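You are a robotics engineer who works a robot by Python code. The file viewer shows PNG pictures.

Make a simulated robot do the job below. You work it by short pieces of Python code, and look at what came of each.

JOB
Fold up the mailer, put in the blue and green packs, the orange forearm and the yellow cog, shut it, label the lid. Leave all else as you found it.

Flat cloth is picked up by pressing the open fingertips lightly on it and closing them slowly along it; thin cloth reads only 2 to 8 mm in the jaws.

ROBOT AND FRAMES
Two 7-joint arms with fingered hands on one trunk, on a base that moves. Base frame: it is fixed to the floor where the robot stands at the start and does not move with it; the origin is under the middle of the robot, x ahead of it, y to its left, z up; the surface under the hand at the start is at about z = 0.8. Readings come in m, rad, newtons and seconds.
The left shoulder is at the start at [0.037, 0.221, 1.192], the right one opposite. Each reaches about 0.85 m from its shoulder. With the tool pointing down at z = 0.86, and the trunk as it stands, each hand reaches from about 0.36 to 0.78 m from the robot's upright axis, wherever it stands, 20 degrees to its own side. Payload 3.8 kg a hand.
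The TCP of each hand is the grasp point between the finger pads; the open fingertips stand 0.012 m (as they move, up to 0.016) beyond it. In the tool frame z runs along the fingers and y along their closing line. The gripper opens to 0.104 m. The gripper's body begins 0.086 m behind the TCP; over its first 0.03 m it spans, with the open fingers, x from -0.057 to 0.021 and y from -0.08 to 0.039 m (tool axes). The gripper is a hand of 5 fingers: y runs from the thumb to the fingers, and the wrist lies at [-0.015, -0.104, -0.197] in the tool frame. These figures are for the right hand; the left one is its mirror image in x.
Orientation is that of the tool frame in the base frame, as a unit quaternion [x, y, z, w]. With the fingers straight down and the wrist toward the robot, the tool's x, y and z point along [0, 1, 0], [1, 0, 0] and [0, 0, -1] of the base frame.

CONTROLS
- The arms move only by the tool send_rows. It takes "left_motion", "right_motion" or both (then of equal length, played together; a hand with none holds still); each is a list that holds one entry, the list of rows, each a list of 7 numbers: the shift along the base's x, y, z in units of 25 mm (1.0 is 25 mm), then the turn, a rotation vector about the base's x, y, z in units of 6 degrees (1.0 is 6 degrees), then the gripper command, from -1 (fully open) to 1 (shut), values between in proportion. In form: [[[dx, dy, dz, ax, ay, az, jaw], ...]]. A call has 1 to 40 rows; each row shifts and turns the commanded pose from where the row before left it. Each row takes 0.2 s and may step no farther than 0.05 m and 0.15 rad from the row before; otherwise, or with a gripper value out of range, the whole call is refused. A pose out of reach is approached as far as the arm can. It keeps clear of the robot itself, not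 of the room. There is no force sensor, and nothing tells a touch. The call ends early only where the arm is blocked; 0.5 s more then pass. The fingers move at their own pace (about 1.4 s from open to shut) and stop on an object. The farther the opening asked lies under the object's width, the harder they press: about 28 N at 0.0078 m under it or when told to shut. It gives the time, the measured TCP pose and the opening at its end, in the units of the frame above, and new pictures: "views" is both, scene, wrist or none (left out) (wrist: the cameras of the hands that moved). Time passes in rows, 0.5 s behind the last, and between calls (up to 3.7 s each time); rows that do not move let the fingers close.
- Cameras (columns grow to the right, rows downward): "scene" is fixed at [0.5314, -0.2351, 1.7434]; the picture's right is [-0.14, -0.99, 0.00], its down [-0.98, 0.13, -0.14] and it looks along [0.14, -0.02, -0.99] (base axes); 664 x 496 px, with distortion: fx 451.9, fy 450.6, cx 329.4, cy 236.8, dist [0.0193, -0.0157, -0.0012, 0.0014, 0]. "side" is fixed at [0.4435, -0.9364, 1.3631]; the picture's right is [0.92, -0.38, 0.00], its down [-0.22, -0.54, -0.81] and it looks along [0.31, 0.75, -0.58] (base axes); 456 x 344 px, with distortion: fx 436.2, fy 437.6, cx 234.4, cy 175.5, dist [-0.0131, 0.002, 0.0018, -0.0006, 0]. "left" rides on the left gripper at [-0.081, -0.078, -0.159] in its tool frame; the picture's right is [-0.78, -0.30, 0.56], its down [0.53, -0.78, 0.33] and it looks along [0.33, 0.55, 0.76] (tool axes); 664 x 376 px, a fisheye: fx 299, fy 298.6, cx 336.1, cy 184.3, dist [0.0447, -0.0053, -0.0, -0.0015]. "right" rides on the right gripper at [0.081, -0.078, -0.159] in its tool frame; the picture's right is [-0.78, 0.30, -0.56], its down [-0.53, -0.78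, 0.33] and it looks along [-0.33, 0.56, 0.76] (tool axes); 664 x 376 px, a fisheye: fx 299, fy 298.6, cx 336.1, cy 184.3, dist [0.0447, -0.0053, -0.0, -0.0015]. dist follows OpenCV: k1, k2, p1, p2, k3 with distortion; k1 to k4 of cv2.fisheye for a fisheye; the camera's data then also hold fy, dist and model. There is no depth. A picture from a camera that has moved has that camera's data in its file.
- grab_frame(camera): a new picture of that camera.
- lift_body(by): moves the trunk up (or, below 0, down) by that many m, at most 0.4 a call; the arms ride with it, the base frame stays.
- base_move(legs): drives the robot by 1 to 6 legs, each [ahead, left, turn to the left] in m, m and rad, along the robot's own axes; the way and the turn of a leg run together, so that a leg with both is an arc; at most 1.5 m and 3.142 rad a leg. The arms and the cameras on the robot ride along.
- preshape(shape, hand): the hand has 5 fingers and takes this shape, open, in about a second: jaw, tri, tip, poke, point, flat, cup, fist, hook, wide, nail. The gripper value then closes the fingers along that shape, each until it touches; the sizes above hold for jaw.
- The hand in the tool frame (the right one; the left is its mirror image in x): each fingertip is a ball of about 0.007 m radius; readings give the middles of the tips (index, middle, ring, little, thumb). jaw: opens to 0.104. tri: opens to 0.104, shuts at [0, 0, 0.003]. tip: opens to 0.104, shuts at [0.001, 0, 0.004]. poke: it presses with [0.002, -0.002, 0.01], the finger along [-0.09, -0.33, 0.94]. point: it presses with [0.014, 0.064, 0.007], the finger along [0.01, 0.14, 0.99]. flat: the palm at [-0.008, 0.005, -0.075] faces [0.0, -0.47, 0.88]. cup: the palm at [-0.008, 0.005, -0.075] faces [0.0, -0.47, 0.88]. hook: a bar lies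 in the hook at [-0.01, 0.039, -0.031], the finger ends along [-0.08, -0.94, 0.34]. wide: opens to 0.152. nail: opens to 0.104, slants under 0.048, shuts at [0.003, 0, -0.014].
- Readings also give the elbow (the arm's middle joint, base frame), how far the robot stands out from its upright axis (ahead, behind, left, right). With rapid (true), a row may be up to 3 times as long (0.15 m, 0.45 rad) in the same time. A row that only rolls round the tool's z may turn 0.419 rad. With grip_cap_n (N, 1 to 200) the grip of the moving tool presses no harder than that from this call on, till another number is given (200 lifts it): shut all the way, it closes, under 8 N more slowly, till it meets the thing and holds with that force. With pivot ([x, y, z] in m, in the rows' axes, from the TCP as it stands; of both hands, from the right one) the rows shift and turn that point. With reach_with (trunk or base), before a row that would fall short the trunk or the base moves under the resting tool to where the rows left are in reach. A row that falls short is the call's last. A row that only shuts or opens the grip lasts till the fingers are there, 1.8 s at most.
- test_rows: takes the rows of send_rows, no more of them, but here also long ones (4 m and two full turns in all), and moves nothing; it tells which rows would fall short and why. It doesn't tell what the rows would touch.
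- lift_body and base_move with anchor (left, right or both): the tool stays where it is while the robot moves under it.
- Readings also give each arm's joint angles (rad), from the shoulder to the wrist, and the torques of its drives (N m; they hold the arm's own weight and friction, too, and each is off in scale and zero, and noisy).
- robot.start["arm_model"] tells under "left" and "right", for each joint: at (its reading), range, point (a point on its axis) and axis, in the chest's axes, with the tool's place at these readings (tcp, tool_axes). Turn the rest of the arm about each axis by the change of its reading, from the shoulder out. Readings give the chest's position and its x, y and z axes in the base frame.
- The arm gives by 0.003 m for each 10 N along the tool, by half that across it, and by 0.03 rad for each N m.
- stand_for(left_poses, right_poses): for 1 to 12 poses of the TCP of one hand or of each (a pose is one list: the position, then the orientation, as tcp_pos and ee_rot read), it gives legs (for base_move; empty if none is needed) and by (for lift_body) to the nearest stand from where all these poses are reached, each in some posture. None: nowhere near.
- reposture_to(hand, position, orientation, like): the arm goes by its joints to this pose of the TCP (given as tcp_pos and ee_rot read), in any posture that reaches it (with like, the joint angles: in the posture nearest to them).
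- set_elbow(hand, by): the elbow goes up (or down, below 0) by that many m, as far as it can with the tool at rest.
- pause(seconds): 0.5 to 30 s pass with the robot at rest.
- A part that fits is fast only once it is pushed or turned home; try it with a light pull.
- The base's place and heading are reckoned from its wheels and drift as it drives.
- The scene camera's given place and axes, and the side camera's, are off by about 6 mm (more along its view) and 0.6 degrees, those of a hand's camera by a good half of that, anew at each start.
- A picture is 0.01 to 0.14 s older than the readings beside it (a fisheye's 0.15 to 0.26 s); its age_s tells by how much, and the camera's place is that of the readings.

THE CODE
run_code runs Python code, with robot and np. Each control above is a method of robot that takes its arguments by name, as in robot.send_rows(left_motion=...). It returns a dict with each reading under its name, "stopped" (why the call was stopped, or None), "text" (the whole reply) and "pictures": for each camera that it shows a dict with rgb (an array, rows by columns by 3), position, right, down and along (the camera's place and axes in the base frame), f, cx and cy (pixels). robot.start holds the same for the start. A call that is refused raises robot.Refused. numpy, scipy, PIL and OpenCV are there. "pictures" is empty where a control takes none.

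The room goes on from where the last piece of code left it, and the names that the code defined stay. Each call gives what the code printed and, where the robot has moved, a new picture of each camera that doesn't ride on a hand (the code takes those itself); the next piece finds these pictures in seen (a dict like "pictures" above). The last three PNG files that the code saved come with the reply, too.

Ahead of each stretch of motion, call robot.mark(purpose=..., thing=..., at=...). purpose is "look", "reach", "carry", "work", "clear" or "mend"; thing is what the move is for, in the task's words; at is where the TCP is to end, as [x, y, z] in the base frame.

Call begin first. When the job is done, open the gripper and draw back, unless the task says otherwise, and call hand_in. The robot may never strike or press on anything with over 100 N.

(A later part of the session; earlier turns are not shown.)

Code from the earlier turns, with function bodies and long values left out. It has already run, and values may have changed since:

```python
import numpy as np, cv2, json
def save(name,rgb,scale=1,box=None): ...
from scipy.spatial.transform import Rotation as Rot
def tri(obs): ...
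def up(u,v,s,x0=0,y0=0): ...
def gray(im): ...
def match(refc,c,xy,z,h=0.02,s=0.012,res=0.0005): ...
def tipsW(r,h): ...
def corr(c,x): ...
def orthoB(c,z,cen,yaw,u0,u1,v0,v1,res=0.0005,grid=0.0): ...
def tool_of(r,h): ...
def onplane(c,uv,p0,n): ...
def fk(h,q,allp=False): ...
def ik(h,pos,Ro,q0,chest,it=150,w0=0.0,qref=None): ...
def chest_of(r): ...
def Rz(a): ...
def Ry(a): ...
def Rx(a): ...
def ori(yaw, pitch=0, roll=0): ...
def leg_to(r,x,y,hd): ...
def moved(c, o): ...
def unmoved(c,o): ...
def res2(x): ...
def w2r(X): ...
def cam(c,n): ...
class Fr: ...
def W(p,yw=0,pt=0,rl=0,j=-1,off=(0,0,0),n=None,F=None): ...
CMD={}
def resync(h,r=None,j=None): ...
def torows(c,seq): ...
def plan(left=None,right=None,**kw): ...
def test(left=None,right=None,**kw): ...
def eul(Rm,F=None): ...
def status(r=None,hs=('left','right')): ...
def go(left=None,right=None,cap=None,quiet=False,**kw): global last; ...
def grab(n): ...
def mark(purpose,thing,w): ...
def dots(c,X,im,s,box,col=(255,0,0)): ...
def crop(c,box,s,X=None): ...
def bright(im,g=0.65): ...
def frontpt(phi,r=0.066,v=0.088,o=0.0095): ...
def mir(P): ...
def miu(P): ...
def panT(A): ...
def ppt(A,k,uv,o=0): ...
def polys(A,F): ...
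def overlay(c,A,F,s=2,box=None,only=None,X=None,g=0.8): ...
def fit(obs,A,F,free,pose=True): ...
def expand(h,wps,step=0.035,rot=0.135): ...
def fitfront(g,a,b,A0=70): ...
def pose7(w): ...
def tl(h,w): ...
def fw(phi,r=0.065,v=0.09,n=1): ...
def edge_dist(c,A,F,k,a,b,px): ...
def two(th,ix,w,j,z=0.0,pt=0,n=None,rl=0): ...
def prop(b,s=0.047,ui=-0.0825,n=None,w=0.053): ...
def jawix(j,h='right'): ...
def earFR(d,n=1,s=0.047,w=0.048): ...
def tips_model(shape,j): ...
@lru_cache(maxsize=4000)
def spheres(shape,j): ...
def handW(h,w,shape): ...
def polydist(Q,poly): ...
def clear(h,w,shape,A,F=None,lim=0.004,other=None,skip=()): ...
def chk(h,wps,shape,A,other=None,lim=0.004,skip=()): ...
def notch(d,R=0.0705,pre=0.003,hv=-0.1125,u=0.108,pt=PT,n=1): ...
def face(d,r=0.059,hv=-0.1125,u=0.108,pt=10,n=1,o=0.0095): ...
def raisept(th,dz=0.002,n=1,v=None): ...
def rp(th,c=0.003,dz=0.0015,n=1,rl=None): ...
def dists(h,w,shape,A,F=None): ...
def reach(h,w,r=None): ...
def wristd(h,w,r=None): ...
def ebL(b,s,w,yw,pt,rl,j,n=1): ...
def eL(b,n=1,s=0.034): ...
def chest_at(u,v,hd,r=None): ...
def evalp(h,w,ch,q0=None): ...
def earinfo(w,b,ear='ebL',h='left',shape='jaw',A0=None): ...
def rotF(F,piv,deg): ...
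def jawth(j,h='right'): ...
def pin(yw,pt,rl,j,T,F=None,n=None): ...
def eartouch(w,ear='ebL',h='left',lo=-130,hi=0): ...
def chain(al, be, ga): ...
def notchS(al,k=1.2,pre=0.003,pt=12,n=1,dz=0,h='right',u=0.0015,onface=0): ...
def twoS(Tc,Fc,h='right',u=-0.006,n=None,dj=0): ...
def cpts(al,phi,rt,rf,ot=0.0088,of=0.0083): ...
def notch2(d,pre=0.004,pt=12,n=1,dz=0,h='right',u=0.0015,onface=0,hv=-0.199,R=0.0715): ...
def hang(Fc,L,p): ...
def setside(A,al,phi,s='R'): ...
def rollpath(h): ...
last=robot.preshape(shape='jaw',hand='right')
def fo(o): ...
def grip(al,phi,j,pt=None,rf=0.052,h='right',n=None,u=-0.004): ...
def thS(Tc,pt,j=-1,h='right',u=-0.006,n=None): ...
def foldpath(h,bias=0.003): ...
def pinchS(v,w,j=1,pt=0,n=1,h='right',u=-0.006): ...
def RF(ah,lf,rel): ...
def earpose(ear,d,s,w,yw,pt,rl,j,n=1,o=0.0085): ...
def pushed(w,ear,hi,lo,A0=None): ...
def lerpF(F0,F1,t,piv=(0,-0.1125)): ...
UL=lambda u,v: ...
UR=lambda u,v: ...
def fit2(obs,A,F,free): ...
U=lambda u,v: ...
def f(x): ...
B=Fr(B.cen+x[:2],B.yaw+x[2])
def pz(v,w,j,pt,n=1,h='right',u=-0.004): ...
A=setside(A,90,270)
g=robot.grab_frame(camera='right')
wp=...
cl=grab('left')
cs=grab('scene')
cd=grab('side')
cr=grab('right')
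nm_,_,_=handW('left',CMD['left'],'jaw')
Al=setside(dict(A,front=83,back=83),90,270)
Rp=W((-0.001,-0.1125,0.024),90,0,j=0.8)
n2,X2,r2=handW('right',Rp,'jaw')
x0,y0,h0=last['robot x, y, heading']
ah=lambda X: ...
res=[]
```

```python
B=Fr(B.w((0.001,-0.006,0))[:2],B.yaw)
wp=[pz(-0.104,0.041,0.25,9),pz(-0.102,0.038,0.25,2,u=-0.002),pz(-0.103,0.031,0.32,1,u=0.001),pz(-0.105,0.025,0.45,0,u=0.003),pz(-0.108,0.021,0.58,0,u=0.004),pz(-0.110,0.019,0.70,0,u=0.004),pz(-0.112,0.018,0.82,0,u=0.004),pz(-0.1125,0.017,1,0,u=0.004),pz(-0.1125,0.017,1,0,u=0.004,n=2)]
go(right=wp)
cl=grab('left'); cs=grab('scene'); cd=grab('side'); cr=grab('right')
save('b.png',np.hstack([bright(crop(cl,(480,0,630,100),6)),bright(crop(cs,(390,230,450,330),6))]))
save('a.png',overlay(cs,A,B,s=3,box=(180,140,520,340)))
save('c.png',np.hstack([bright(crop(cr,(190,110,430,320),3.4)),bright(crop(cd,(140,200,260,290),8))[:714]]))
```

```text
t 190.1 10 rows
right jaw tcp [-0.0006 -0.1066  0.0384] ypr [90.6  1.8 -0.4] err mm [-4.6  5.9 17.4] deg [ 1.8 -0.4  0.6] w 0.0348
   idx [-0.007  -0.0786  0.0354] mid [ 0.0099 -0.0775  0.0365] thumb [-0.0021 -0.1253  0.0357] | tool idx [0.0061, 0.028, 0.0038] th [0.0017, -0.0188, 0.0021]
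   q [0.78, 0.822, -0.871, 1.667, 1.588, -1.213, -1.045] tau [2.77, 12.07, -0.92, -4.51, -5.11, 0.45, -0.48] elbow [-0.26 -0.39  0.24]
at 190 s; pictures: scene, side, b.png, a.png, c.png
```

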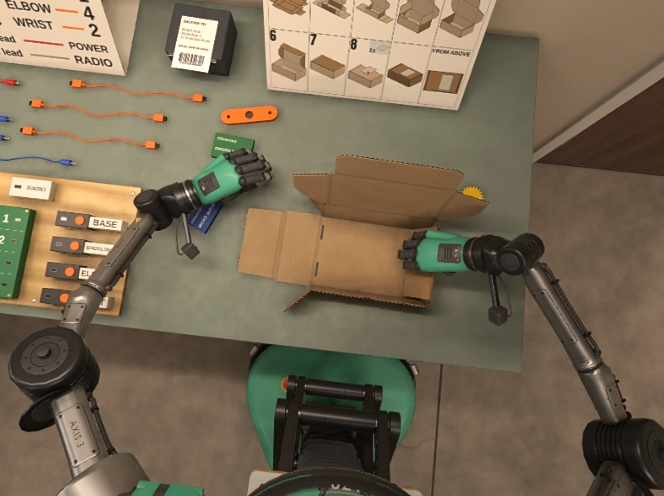

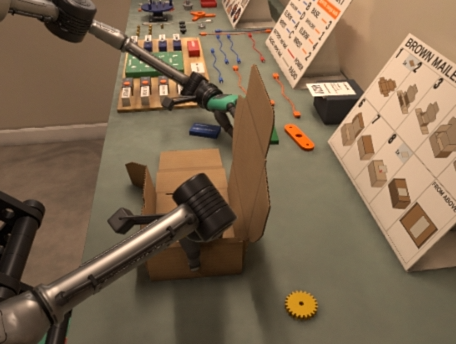

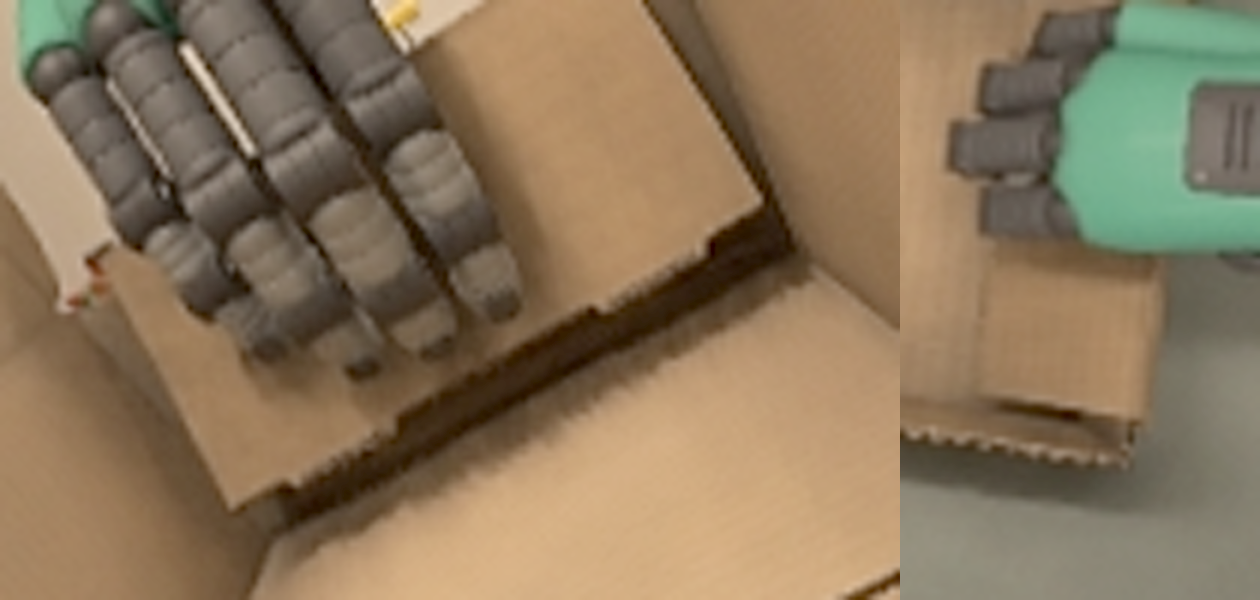

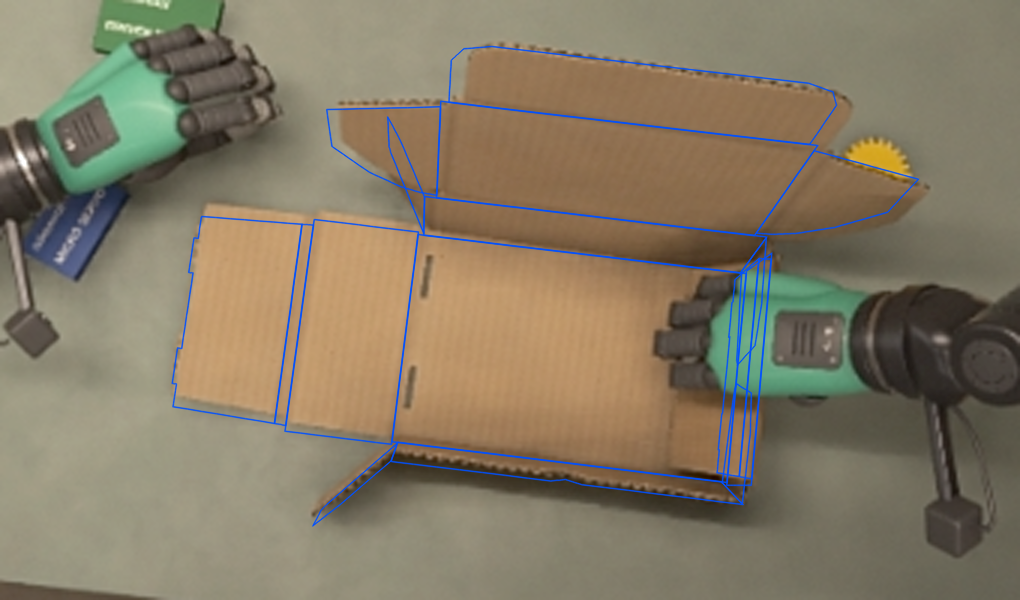

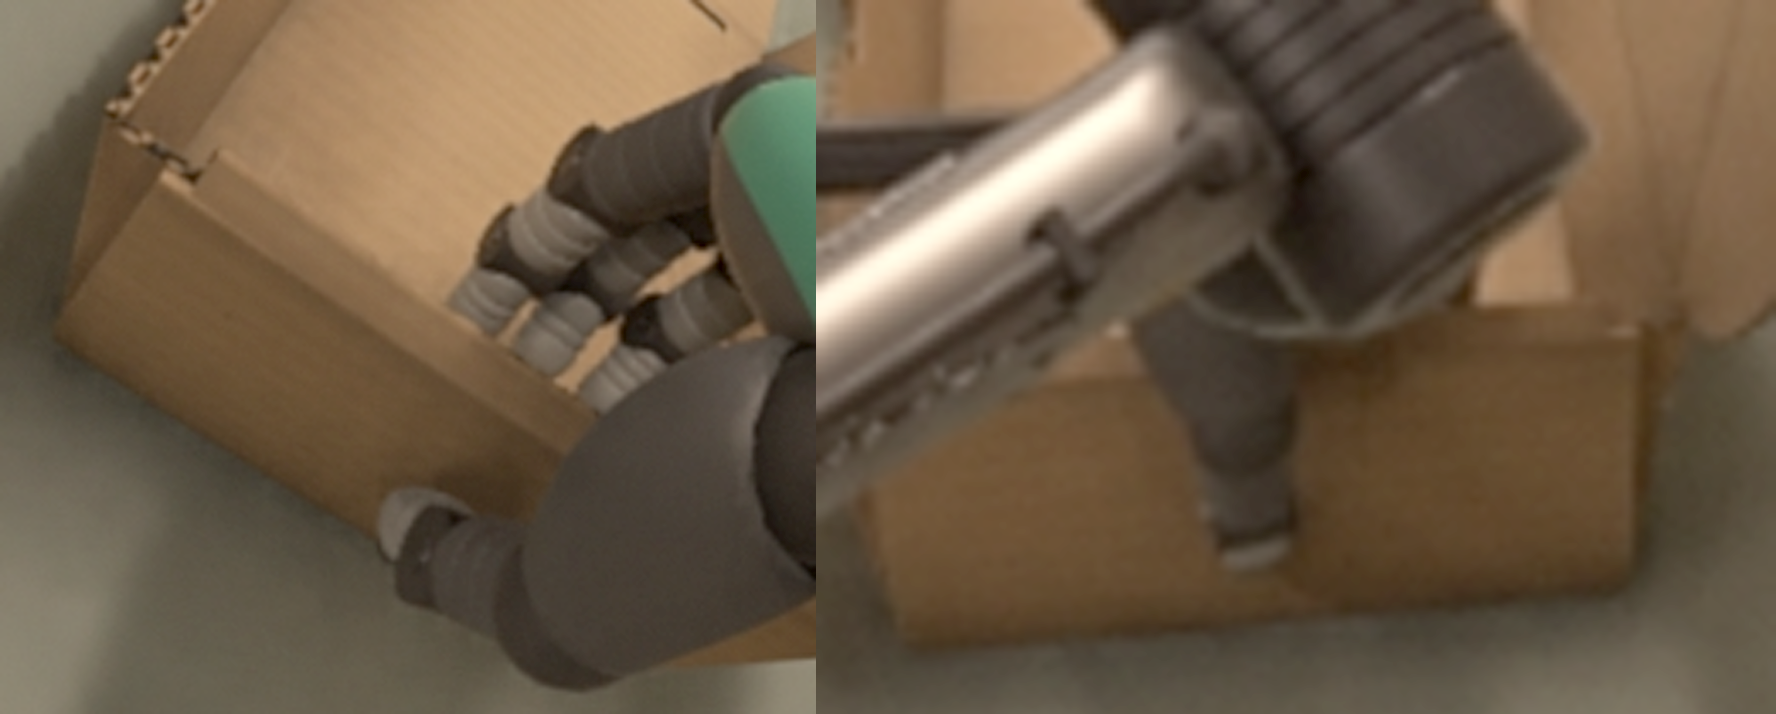

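```python
def wrench(h,tau0,r=None):
    r=r or last; cp,cR=chest_of(r); p,Rm,pts,axs=fk(h,np.array(r[h+'_joint angles']),True)
    J=np.r_[np.cross(axs,p-pts).T,axs.T]; dt=np.array(r[h+'_joint torques'])-np.array(tau0)
    Wt=np.array([1,1,1,1.5,4,4,6.]); x=np.linalg.lstsq(J.T*Wt[:,None],-dt*Wt,rcond=None)[0]
    return B.R.T@cR@x[:3],B.R.T@cR@x[3:],(J.T@x+dt).round(2)
print(wrench('right',[11.55,4.02,6.02,2.15,0.47,0.3,-0.06]))
print(last['right_fingertips'])
save('c.png',bright(crop(cr,(200,130,330,220),9),0.6))
save('b.png',bright(crop(cl,(490,20,620,110),9),0.45))
save('a.png',bright(crop(cs,(390,215,460,315),10),0.7))
```

```text
(array([ 8.2602,  8.381 , 24.3147]), array([0.6302, 3.911 , 2.6392]), array([ 0.41,  0.24, -0.6 ,  0.  ,  0.02,  0.02, -0.  ]))
[[0.0061, 0.028, 0.0038], [-0.0108, 0.0289, 0.0029], [-0.027, 0.0249, -0.0004], [-0.0436, 0.0225, -0.013], [0.0017, -0.0188, 0.0021]]
at 190 s; pictures: c.png, b.png, a.png
```

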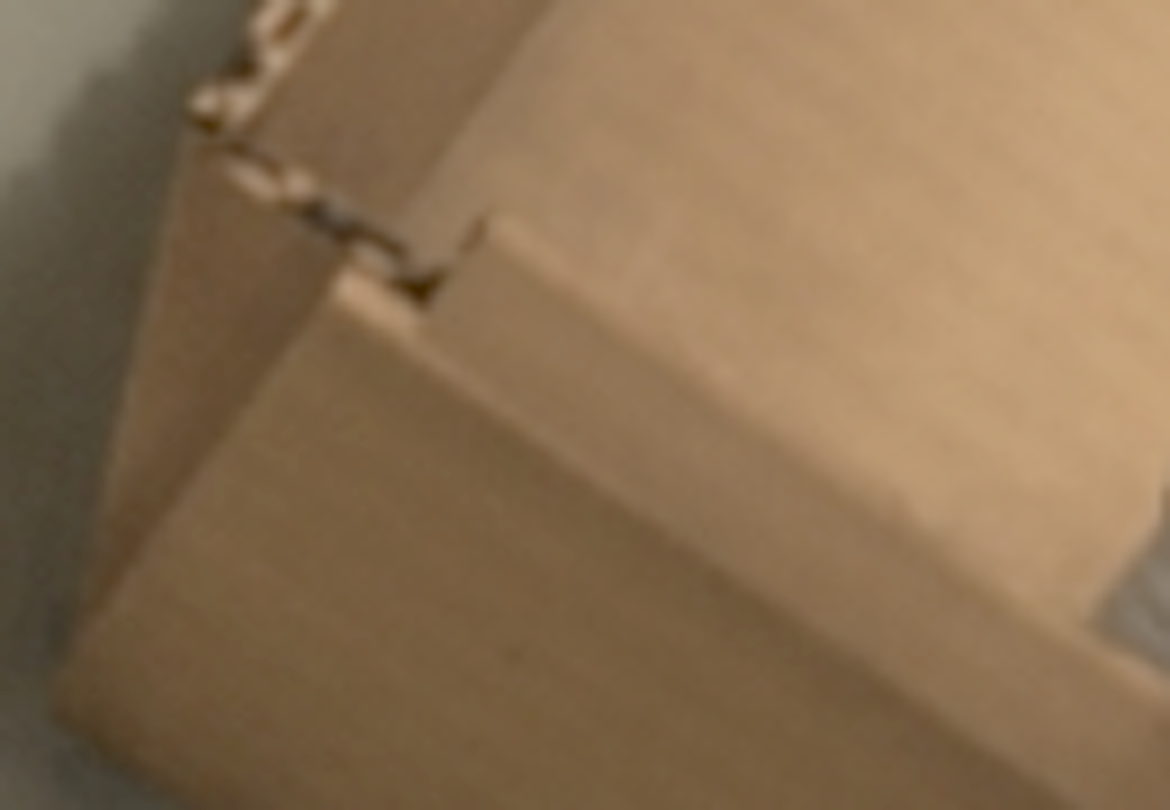

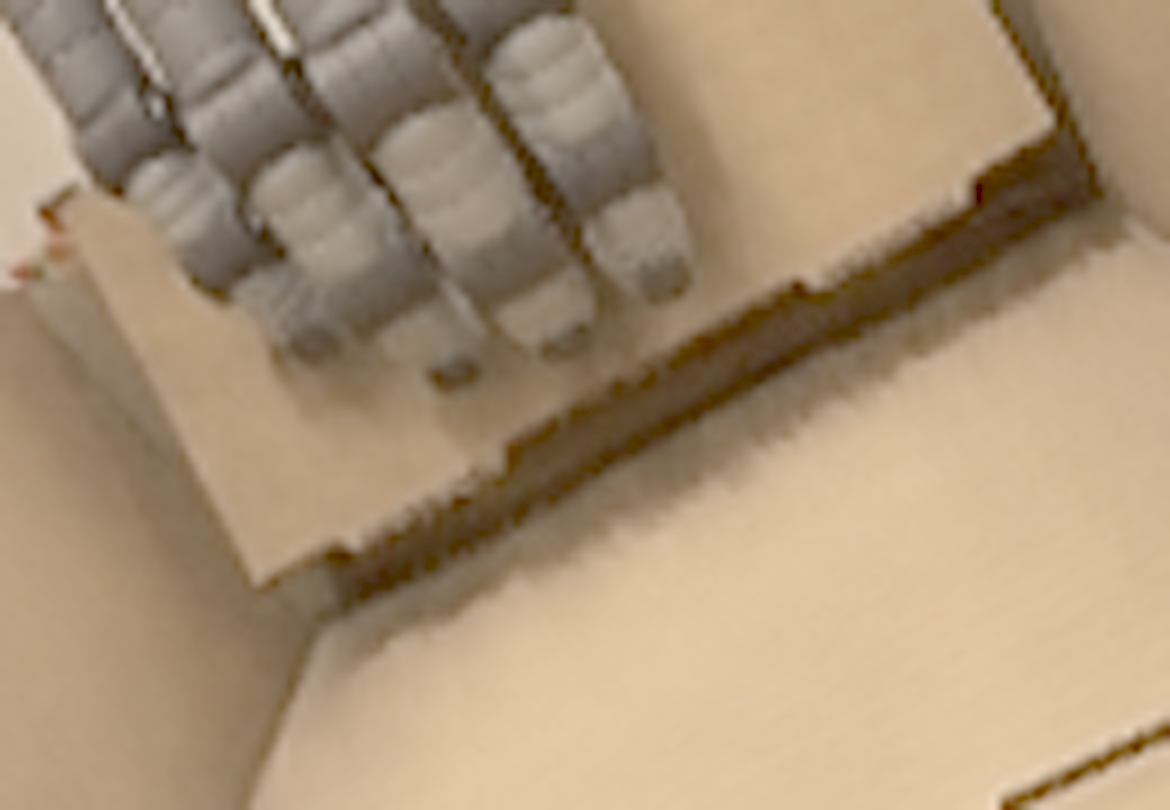

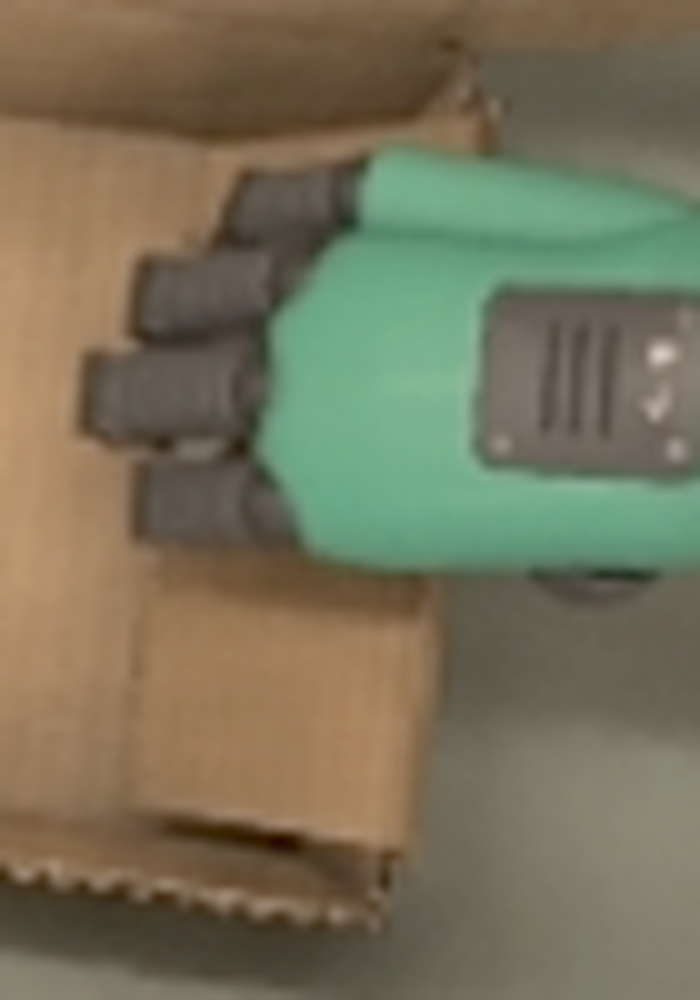

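```python
U=lambda u,v:up(u,v,3,180,140)
obs=[(cs,'base',(0.039,0.109),U(427,277)),(cs,'base',(-0.039,0.109),U(410,387)),(cs,'iL',(0.068,0.2705),U(205,205)),(cs,'iL',(-0.068,0.2705),U(174,398)),
(cs,'efL',(-0.131,0.182),U(314,516)),(cs,'front',(-0.149,0.1125),U(390,454)),(cs,'front',(-0.149,-0.1125),U(742,503)),(cs,'dL',(0.2645,0.17),U(340,103)),(cs,'tuck',(0.357,0.094),U(473,48)),(cs,'dR',(0.2645,-0.17),U(929,186)),
(cd,'oR',(0.0755,-0.1165),up(1634-816,585,8,140,200)),(cd,'oR',(-0.0755,-0.1165),up(905-816,645,8,140,200)),(cr,'oR',(-0.0755,-0.1165),up(55,335,3.4,190,110)),(cr,'oR',(-0.0755,-0.191),up(165,172,3.4,190,110)),(cr,'front',(-0.149,-0.1125),up(110,106,3.4,190,110))]
A=setside(A,90,240)
A1,F1=fit2(obs,A,B,['front','back','efL','oR']); print(B.b(F1.w((0,0,0))),np.degrees(F1.yaw-B.yaw))
B=F1; A=A1; status()
save('a.png',overlay(cs,A,B,s=3,box=(180,140,520,340))); save('c.png',np.vstack([overlay(cl,A,B,s=1),overlay(cr,A,B,s=1)]),1.5)
```

```text
cen [ 0.6072 -0.3332] yaw -15.52 {'front': 79.9, 'back': 81.2, 'efL': -48.2, 'oR': 90.1, 'roll': 0.6} res [-0.2  0.   0.3 -0.1  0.2  0.2  0.  -0.7 -0.2  0.1  1.1 -0.6  0.9 -0.7 -1.4  0.4  1.1  0.  -0.7 -0.4  0.5 -0.3  0.6  0.5 -0.9 -0.6  0.3  0.2 -0.1 -0.5]
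[ 0.0026 -0.0019  0.    ] -0.930493342607212
left jaw tcp [0.1317 0.2393 0.0447] ypr [-57.1  48.5   0.1] err mm [-1.1  1.3  4.7] deg [-0.4 -0.4 -0.3] w 0.0131
   idx [0.132  0.2269 0.0519] mid [0.1472 0.2349 0.0519] thumb [0.1279 0.2453 0.0328] | tool idx [-0.0064, 0.0124, 0.0032] th [0.0001, -0.0136, 0.0026]
   q [1.107, 0.853, -1.614, 1.014, 0.319, 0.916, 0.878] tau [14.51, 5.64, 6.22, -0.82, 0.52, 0.56, 0.1] elbow [-0.25  0.45  0.28]
right jaw tcp [-0.0015 -0.1048  0.0384] ypr [91.5  1.8 -0.4] err mm [-4.7  5.8 17.4] deg [ 1.8 -0.3  0.6] w 0.0348
   idx [-0.0084 -0.0768  0.0354] mid [ 0.0085 -0.0755  0.0365] thumb [-0.0027 -0.1235  0.0357] | tool idx [0.0061, 0.028, 0.0038] th [0.0017, -0.0188, 0.0021]
   q [0.78, 0.822, -0.871, 1.667, 1.588, -1.213, -1.045] tau [2.77, 12.07, -0.92, -4.51, -5.11, 0.45, -0.48] elbow [-0.26 -0.4   0.24]
at 190 s; pictures: a.png, c.png
```

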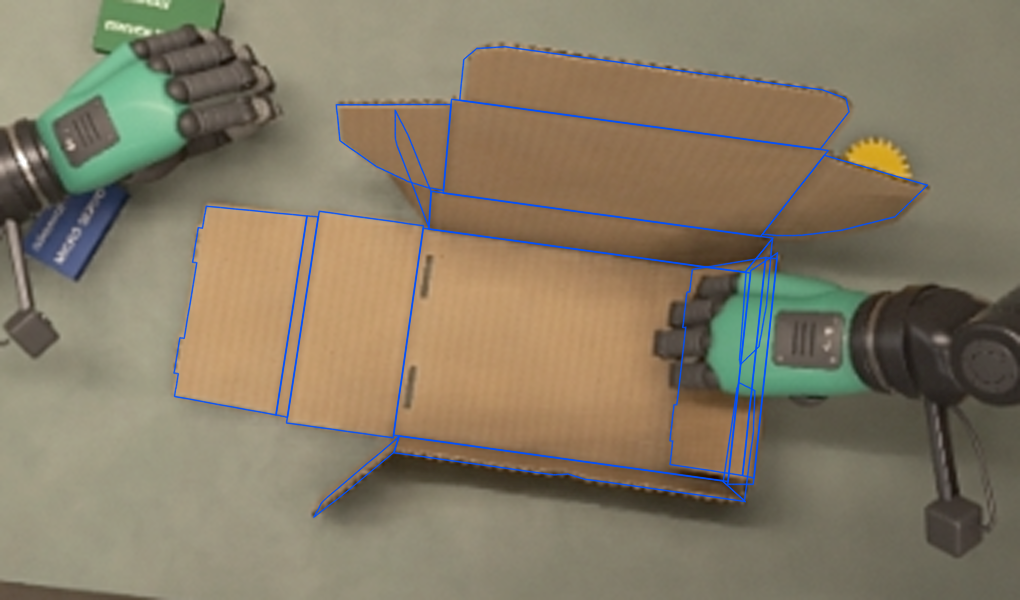

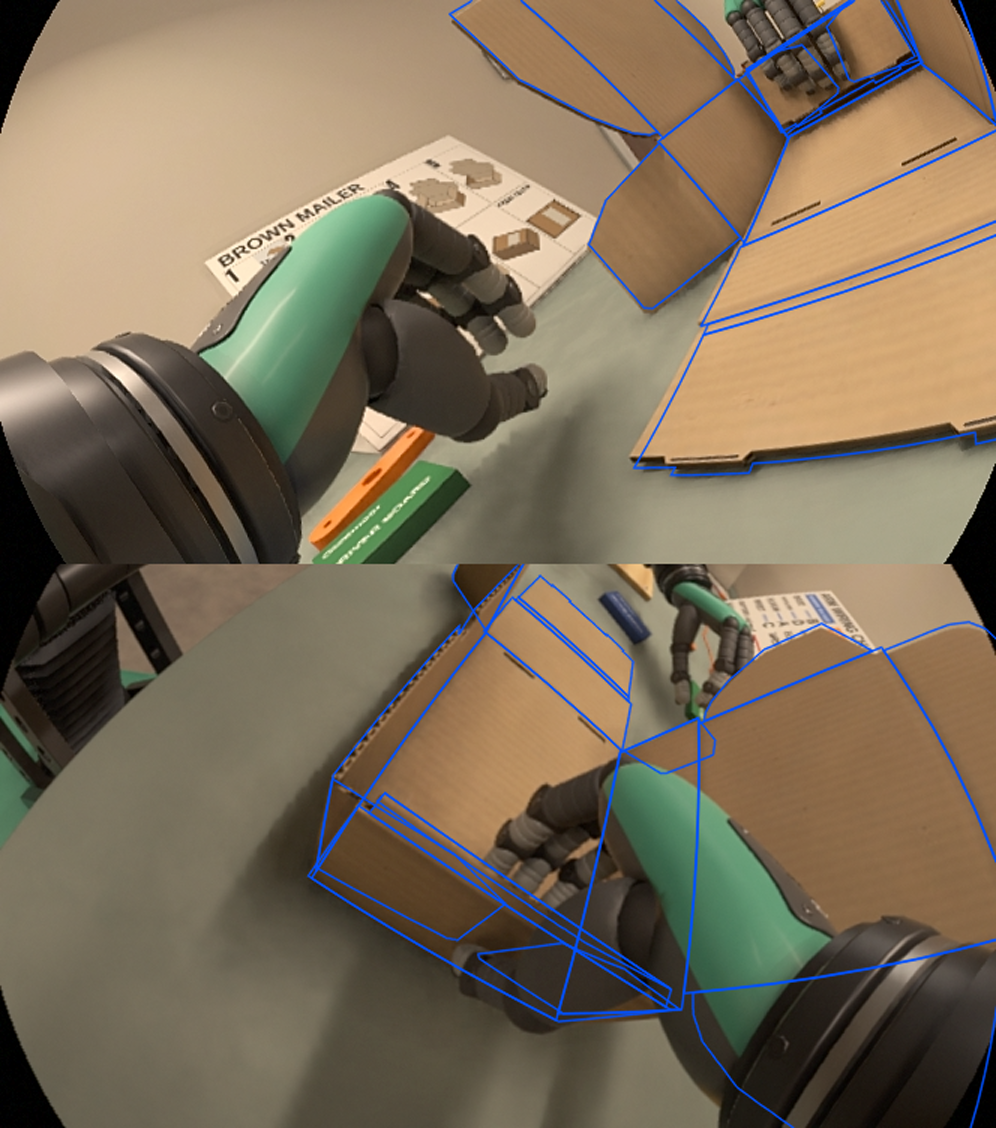

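```python
lh=W((-0.010,0.123,0.003),-84,0,j=0.55,n=2)
Lw=[W((0.07,0.215,0.045),-68,32,j=0.6,n=2),W((0.005,0.165,0.04),-78,14,j=0.55,n=3),W((-0.010,0.125,0.028),-84,1,j=0.55,n=2),lh]
chk('left',Lw,'jaw',A,lim=0.006)
hold=dict(CMD['right'],n=6,off=np.zeros(3))
Rw=[hold,pz(-0.104,0.028,0.6,0,u=0.001),pz(-0.098,0.031,0.2,0,u=0.0),pz(-0.097,0.031,0.2,0,u=0.0)]
mark('mend','mailer: floor',lh)
go(left=Lw,right=Rw)
cl=grab('left'); cs=grab('scene'); cd=grab('side'); cr=grab('right')
A.update(front=84,back=85,roll=0,h=0)
save('a.png',overlay(cs,A,B,s=3,box=(180,140,520,340))); save('c.png',np.vstack([overlay(cl,A,B,s=1),overlay(cr,A,B,s=1)]),1.5)
```

```text
8 ['base:midT -0', 'oL:thT -0', 'table:thT 5']
9 ['base:midT -8', 'oL:thT -7', 'table:midT -8']
t 192.7 10 rows
left jaw tcp [-0.0066  0.1217  0.0151] ypr [-84.4  -0.    0.2] err mm [ 3.4 -1.3 12.1] deg [ 0.  -0.2 -0.4] w 0.0251
   idx [-0.0115  0.1034  0.0111] mid [0.0061 0.1043 0.0114] thumb [-0.0091  0.1417  0.0125] | tool idx [-0.0067, 0.0177, 0.004] th [-0.0005, -0.0201, 0.0026]
   q [1.831, 0.679, -2.334, 1.688, -0.705, 0.463, 1.941] tau [5.52, -0.73, -1.36, -1.86, -1.02, -0.35, -0.19] elbow [-0.18  0.41  0.41]
right jaw tcp [-0.0028 -0.0974  0.0369] ypr [89.9  0.1  0. ] err mm [-2.8 -0.4  1.9] deg [ 0.1  0.  -0.1] w 0.0426
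   idx [-0.0084 -0.0673  0.033 ] mid [ 0.008  -0.0666  0.0331] thumb [-0.0027 -0.1219  0.0331] | tool idx [0.0057, 0.0301, 0.004] th [-0.0001, -0.0245, 0.0038]
   q [0.798, 0.819, -0.908, 1.695, 1.545, -1.194, -0.969] tau [11.37, 4.27, 5.91, 2.96, 0.76, 0.53, -0.02] elbow [-0.25 -0.39  0.24]
at 193 s; pictures: scene, side, a.png, c.png
```

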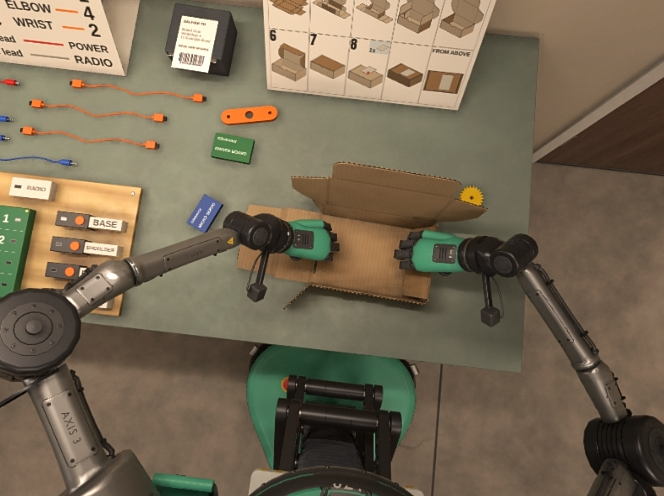

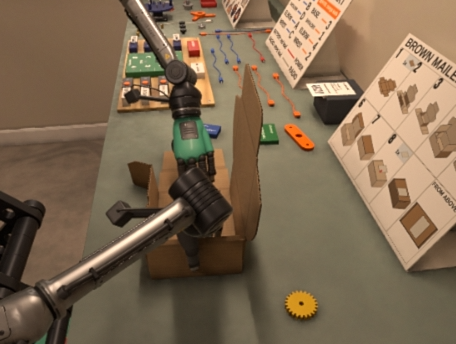

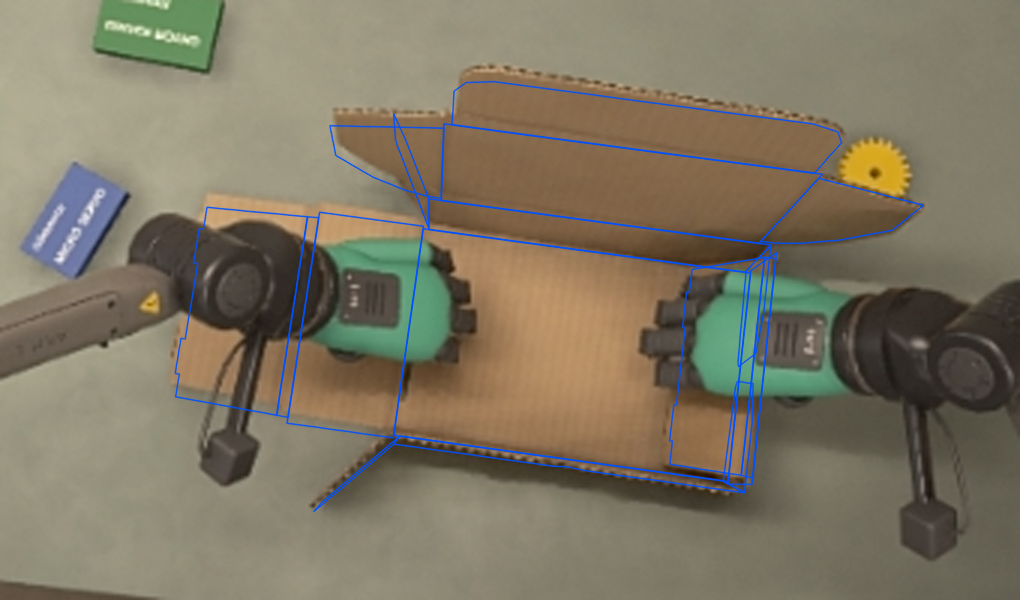

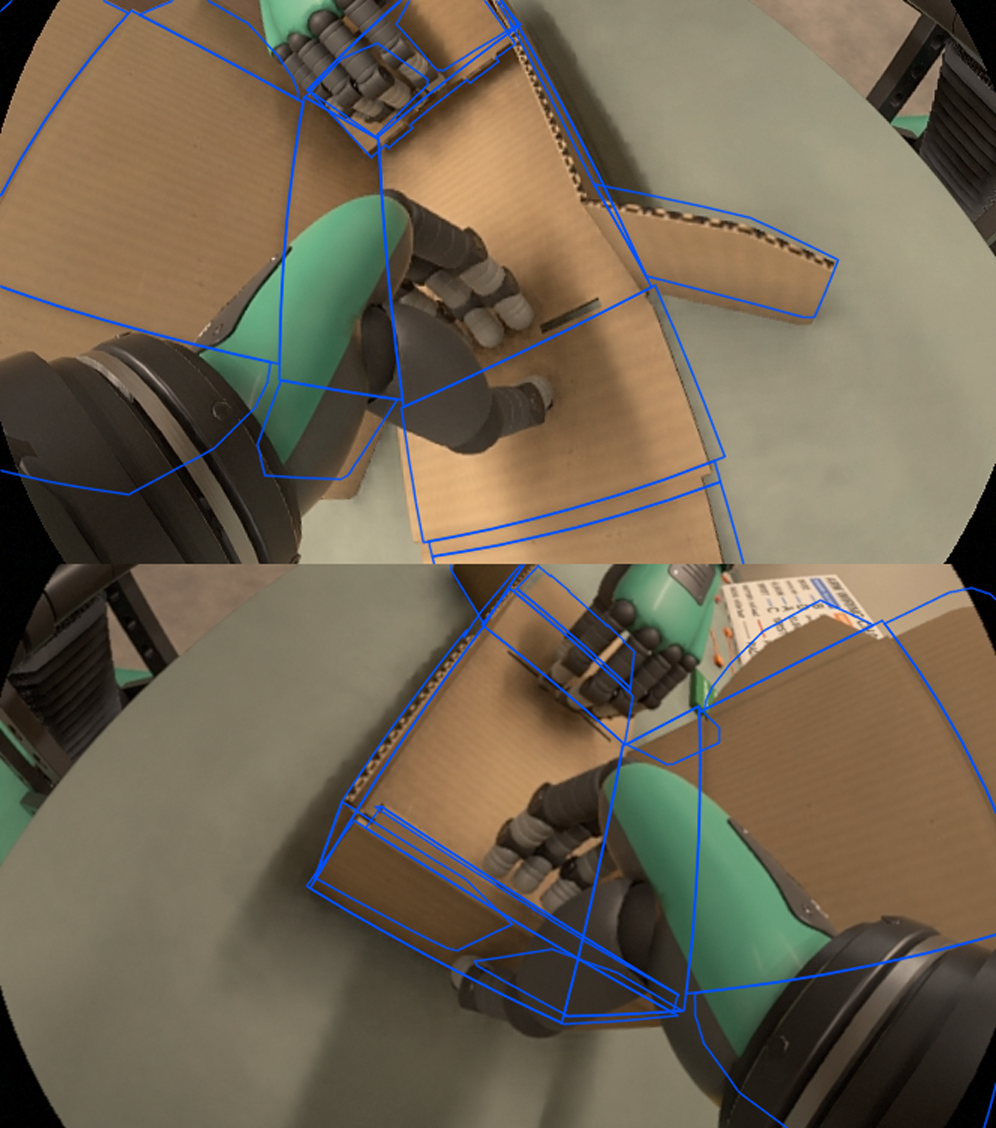

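```python
U=lambda u,v:up(u,v,3,180,140); UL=lambda u,v:up(u,v,1.5,0,0)
obs=[(cs,'iL',(0.068,0.2705),U(206,194)),(cs,'iL',(-0.068,0.2705),U(172,386)),(cs,'efL',(-0.131,0.182),U(311,505)),(cs,'front',(-0.149,0.1125),U(393,440)),(cs,'front',(-0.149,-0.1125),U(740,493)),(cs,'dL',(0.2645,0.17),U(334,110)),(cs,'tuck',(0.357,0.094),U(464,69)),(cs,'dR',(0.2645,-0.17),U(921,208)),
(cl,'base',(-0.039,0.109),UL(570,316)),(cl,'oL',(-0.0755,0.191),UL(711,468)),(cl,'front',(-0.149,0.1125),UL(586,201)),(cr,'oR',(-0.0755,-0.1165),up(314,889-564,1.5,0,0)),(cr,'front',(-0.149,-0.1125),up(349,803-564,1.5,0,0))]
A1,F1=fit(obs,A,B,['front','back','efL']); print(B.b(F1.w((0,-0.1125,0)))); B=F1; A=A1
def lowfold(th,r=0.056,tv=-0.1245,h='right',n=1,dz=-0.002,u=0.0):
    a=np.radians(th); Fc=np.array([-0.109,0.078])+r*np.array([np.sin(a),-np.cos(a)])+0.0083*np.array([np.cos(a),np.sin(a)])+[0,dz]
    return twoS((tv,Fc[1]),Fc,h,u=u,n=n)
def tilt(w,deg,h='right',n=1,extra=0):
    s=1 if h=='right' else -1; c=B.w((0,s*0.1165,0)); Rm=Rot.from_rotvec(-s*np.radians(deg)*B.R[:,0]).as_matrix()
    return dict(p=c+Rm@(w['p']-c),R=Rm@w['R'],j=w['j'],n=n,off=np.zeros(3))
wp=[lowfold(t) for t in (30,24,18,13)]+[lowfold(13)]
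for w_ in wp: print(B.b(w_['p']).round(4),round(w_['j'],2))
base_pose=wp[-1]; wp+=[tilt(base_pose,6,n=4)]; print(B.b(wp[-1]['p']),eul(wp[-1]['R']))
mark('work','mailer: right inner wall tabs',wp[-1])
go(right=wp); status(hs=['left'])
cl=grab('left'); cs=grab('scene'); cd=grab('side'); cr=grab('right')
save('a.png',overlay(cs,A,B,s=3,box=(180,140,520,340))); save('c.png',np.vstack([overlay(cl,A,B,s=1),overlay(cr,A,B,s=1)]),1.5)
save('b.png',overlay(cd,A,B,s=4,box=(110,60,300,290)))
```

```text
cen [ 0.6118 -0.333 ] yaw -16.04 {'front': np.float64(83.0), 'back': np.float64(84.9), 'efL': np.float64(-49.2)} res [ 0.4  1.1  0.6  0.1  0.3 -0.3 -0.7 -1.   0.5 -1.4 -1.3  1.6  0.8  0.8  0.5 -2.9 -2.2  0.3 -0.2 -0.2 -2.7 -5.5  0.5 -2.3  1.9 -4.3]
[ 0.0033 -0.1111  0.    ]
[-0.     -0.0992  0.0357] 0.31
[ 0.     -0.1016  0.0322] 0.4
[ 0.     -0.1042  0.0293] 0.5
[ 0.     -0.1064  0.0273] 0.59
[ 0.     -0.1064  0.0273] 0.59
[ 0.     -0.1023  0.0505] [90. -6.  0.]
t 195.3 9 rows
right jaw tcp [-0.0016 -0.1053  0.0508] ypr [89.9 -5.9  0.2] err mm [-1.6 -3.   0.3] deg [ 0.1  0.2 -0.1] w 0.0228
   idx [-0.0078 -0.0886  0.0462] mid [ 0.009  -0.0849  0.0454] thumb [-0.0017 -0.1158  0.0505] | tool idx [0.0062, 0.0171, 0.0029] th [0.0001, -0.0104, 0.0014]
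   q [0.869, 0.801, -0.941, 1.719, 1.459, -1.276, -0.86] tau [12.77, 0.77, 6.41, 3.4, 1.39, 0.72, 0.06] elbow [-0.24 -0.39  0.25]
left jaw tcp [-0.0135  0.1179  0.0138] ypr [-83.6   0.6  -0.1] err mm [ 2.  -3.5 10.8] deg [-0.6  0.  -0.1] w 0.0216
   idx [-0.0179  0.107   0.0129] mid [-0.0016  0.1063  0.0124] thumb [-0.0151  0.1252  0.0136] | tool idx [-0.0056, 0.0103, 0.001] th [-0.0008, -0.0074, 0.0001]
   q [1.815, 0.682, -2.321, 1.682, -0.698, 0.463, 1.93] tau [6.59, 1.39, -1.49, -2.79, -1.32, 0.06, -0.34] elbow [-0.19  0.41  0.41]
at 195 s; pictures: scene, side, a.png, c.png, b.png
```

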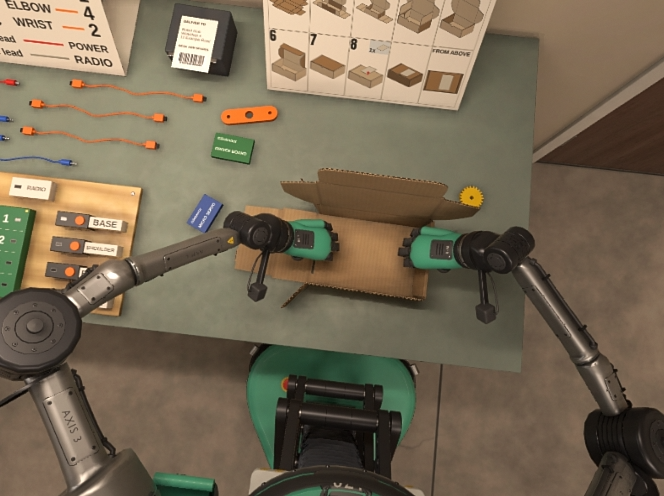

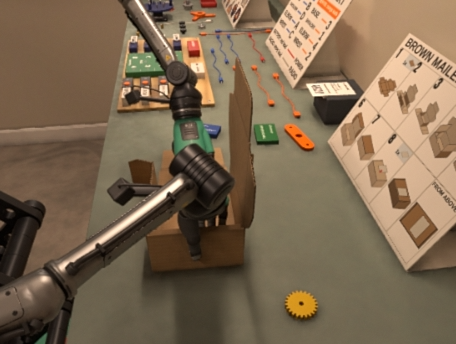

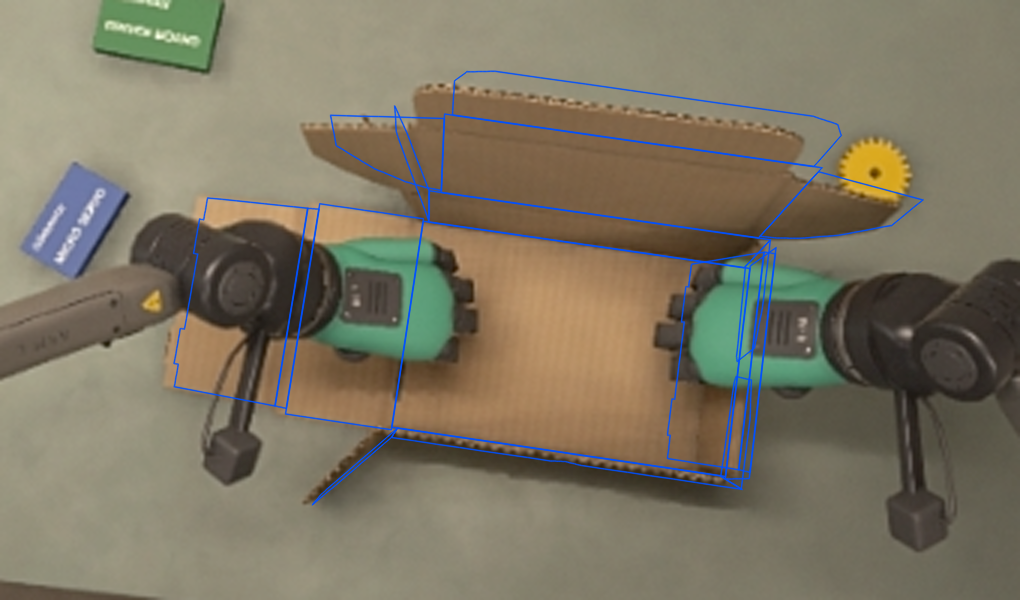

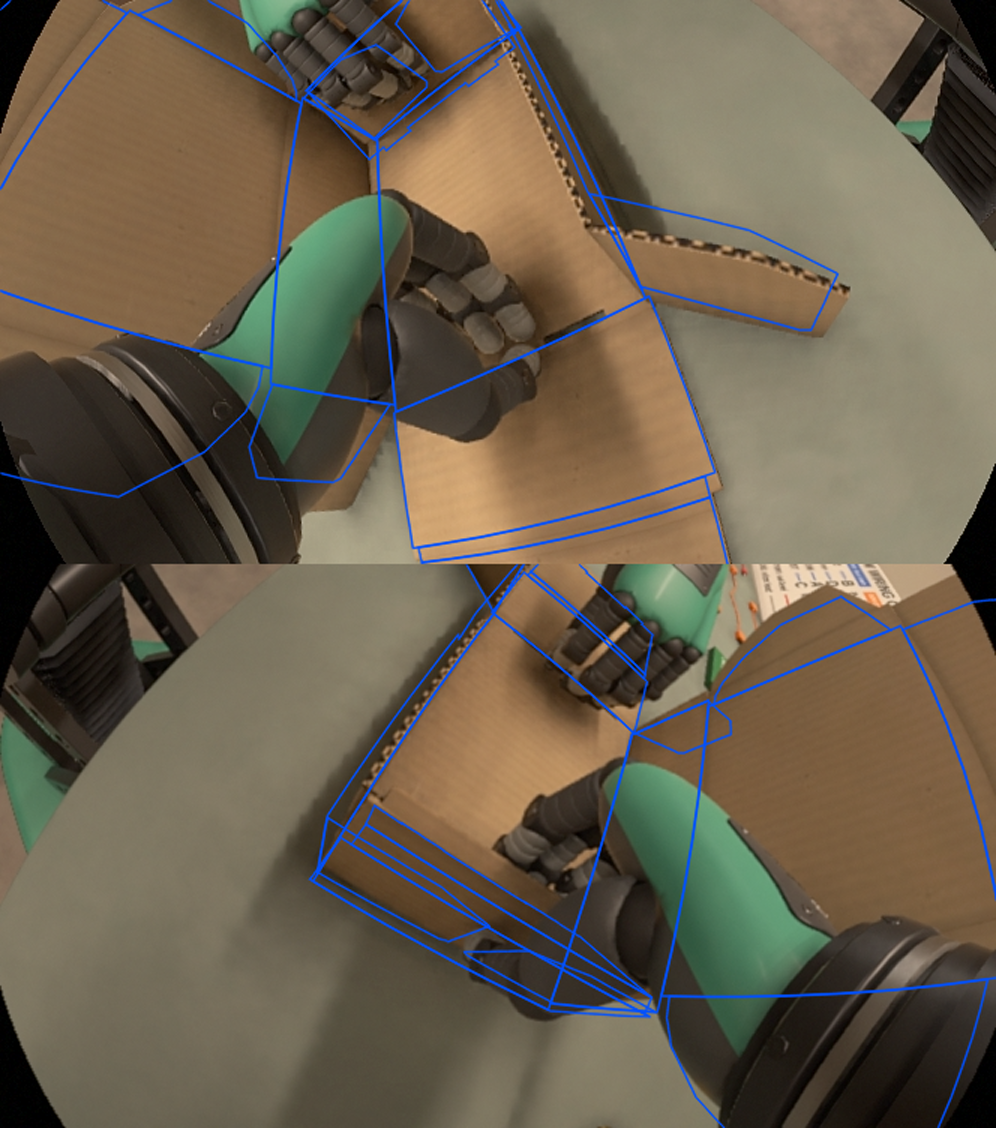

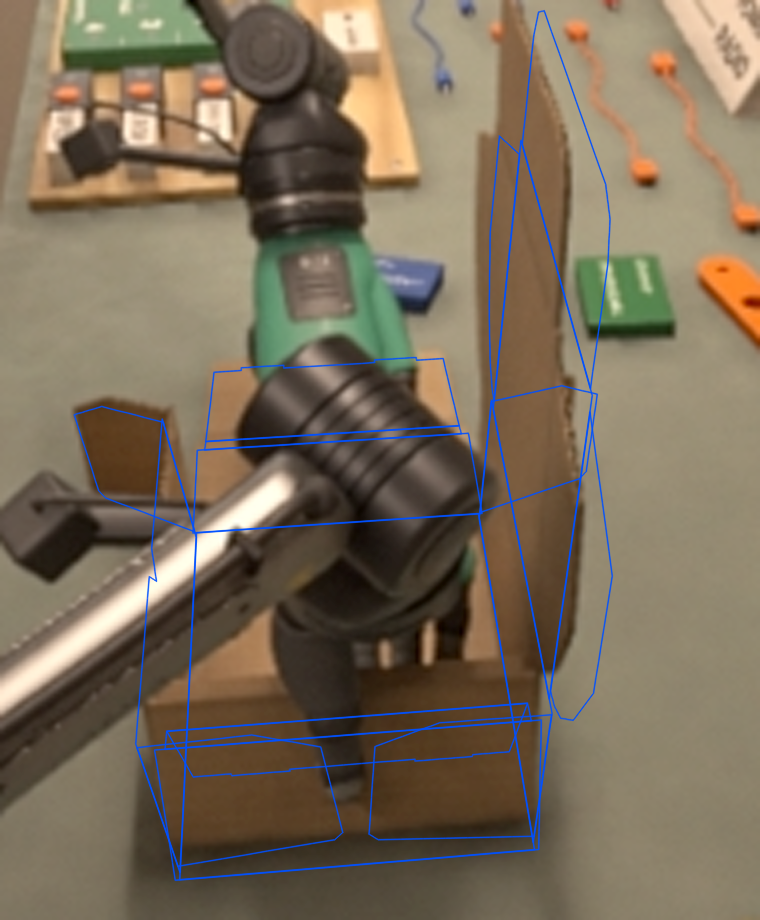

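```python
c=CMD['right']; pb=B.b(c['p']); print(pb)
wp=[W((0,pb[1]-0.002,pb[2]),90,-7,j=0.72,n=1),W((0,pb[1]-0.004,pb[2]),90,-8,j=0.86,n=1),W((0,pb[1]-0.005,pb[2]),90,-9,j=1,n=1),W((0,pb[1]-0.005,pb[2]),90,-9,j=1,n=2)]
go(right=wp); status(hs=['left'])
cl=grab('left'); cs=grab('scene'); cd=grab('side'); cr=grab('right')
save('a.png',np.hstack([bright(crop(cs,(385,225,445,315),8),0.75),bright(crop(cr,(220,120,310,210),8),0.7)]))
save('c.png',bright(crop(cl,(190,0,360,120),7),0.6))
save('b.png',overlay(cs,A,B,s=3,box=(180,140,520,340)))
```

```text
[ 0.     -0.1023  0.0505]
t 196.9 5 rows
right jaw tcp [-0.002  -0.1102  0.0494] ypr [90.  -9.  -0.1] err mm [-2.  -2.9 -1.1] deg [-0.  -0.1  0. ] w 0.0123
   idx [-0.0076 -0.0978  0.0445] mid [ 0.0081 -0.0973  0.0462] thumb [-0.0033 -0.1158  0.0495] | tool idx [0.0056, 0.013, 0.0029] th [0.0013, -0.0055, 0.0008]
   q [0.89, 0.796, -0.96, 1.721, 1.419, -1.306, -0.833] tau [12.63, 0.55, 6.6, 3.47, 1.37, 0.87, 0.06] elbow [-0.24 -0.39  0.25]
left jaw tcp [-0.0129  0.1217  0.0169] ypr [-83.6   0.7   0.1] err mm [ 2.5  0.3 13.9] deg [-0.7 -0.1 -0.1] w 0.0267
   idx [-0.0167  0.1031  0.0135] mid [-0.0002  0.1039  0.0127] thumb [-0.0147  0.1462  0.0136] | tool idx [-0.0058, 0.018, 0.0036] th [0.0009, -0.0246, 0.003]
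   q [1.822, 0.693, -2.321, 1.686, -0.698, 0.468, 1.927] tau [3.97, -2.04, -0.36, -1.27, -0.77, -0.51, -0.21] elbow [-0.19  0.41  0.41]
at 197 s; pictures: scene, side, a.png, c.png, b.png
```

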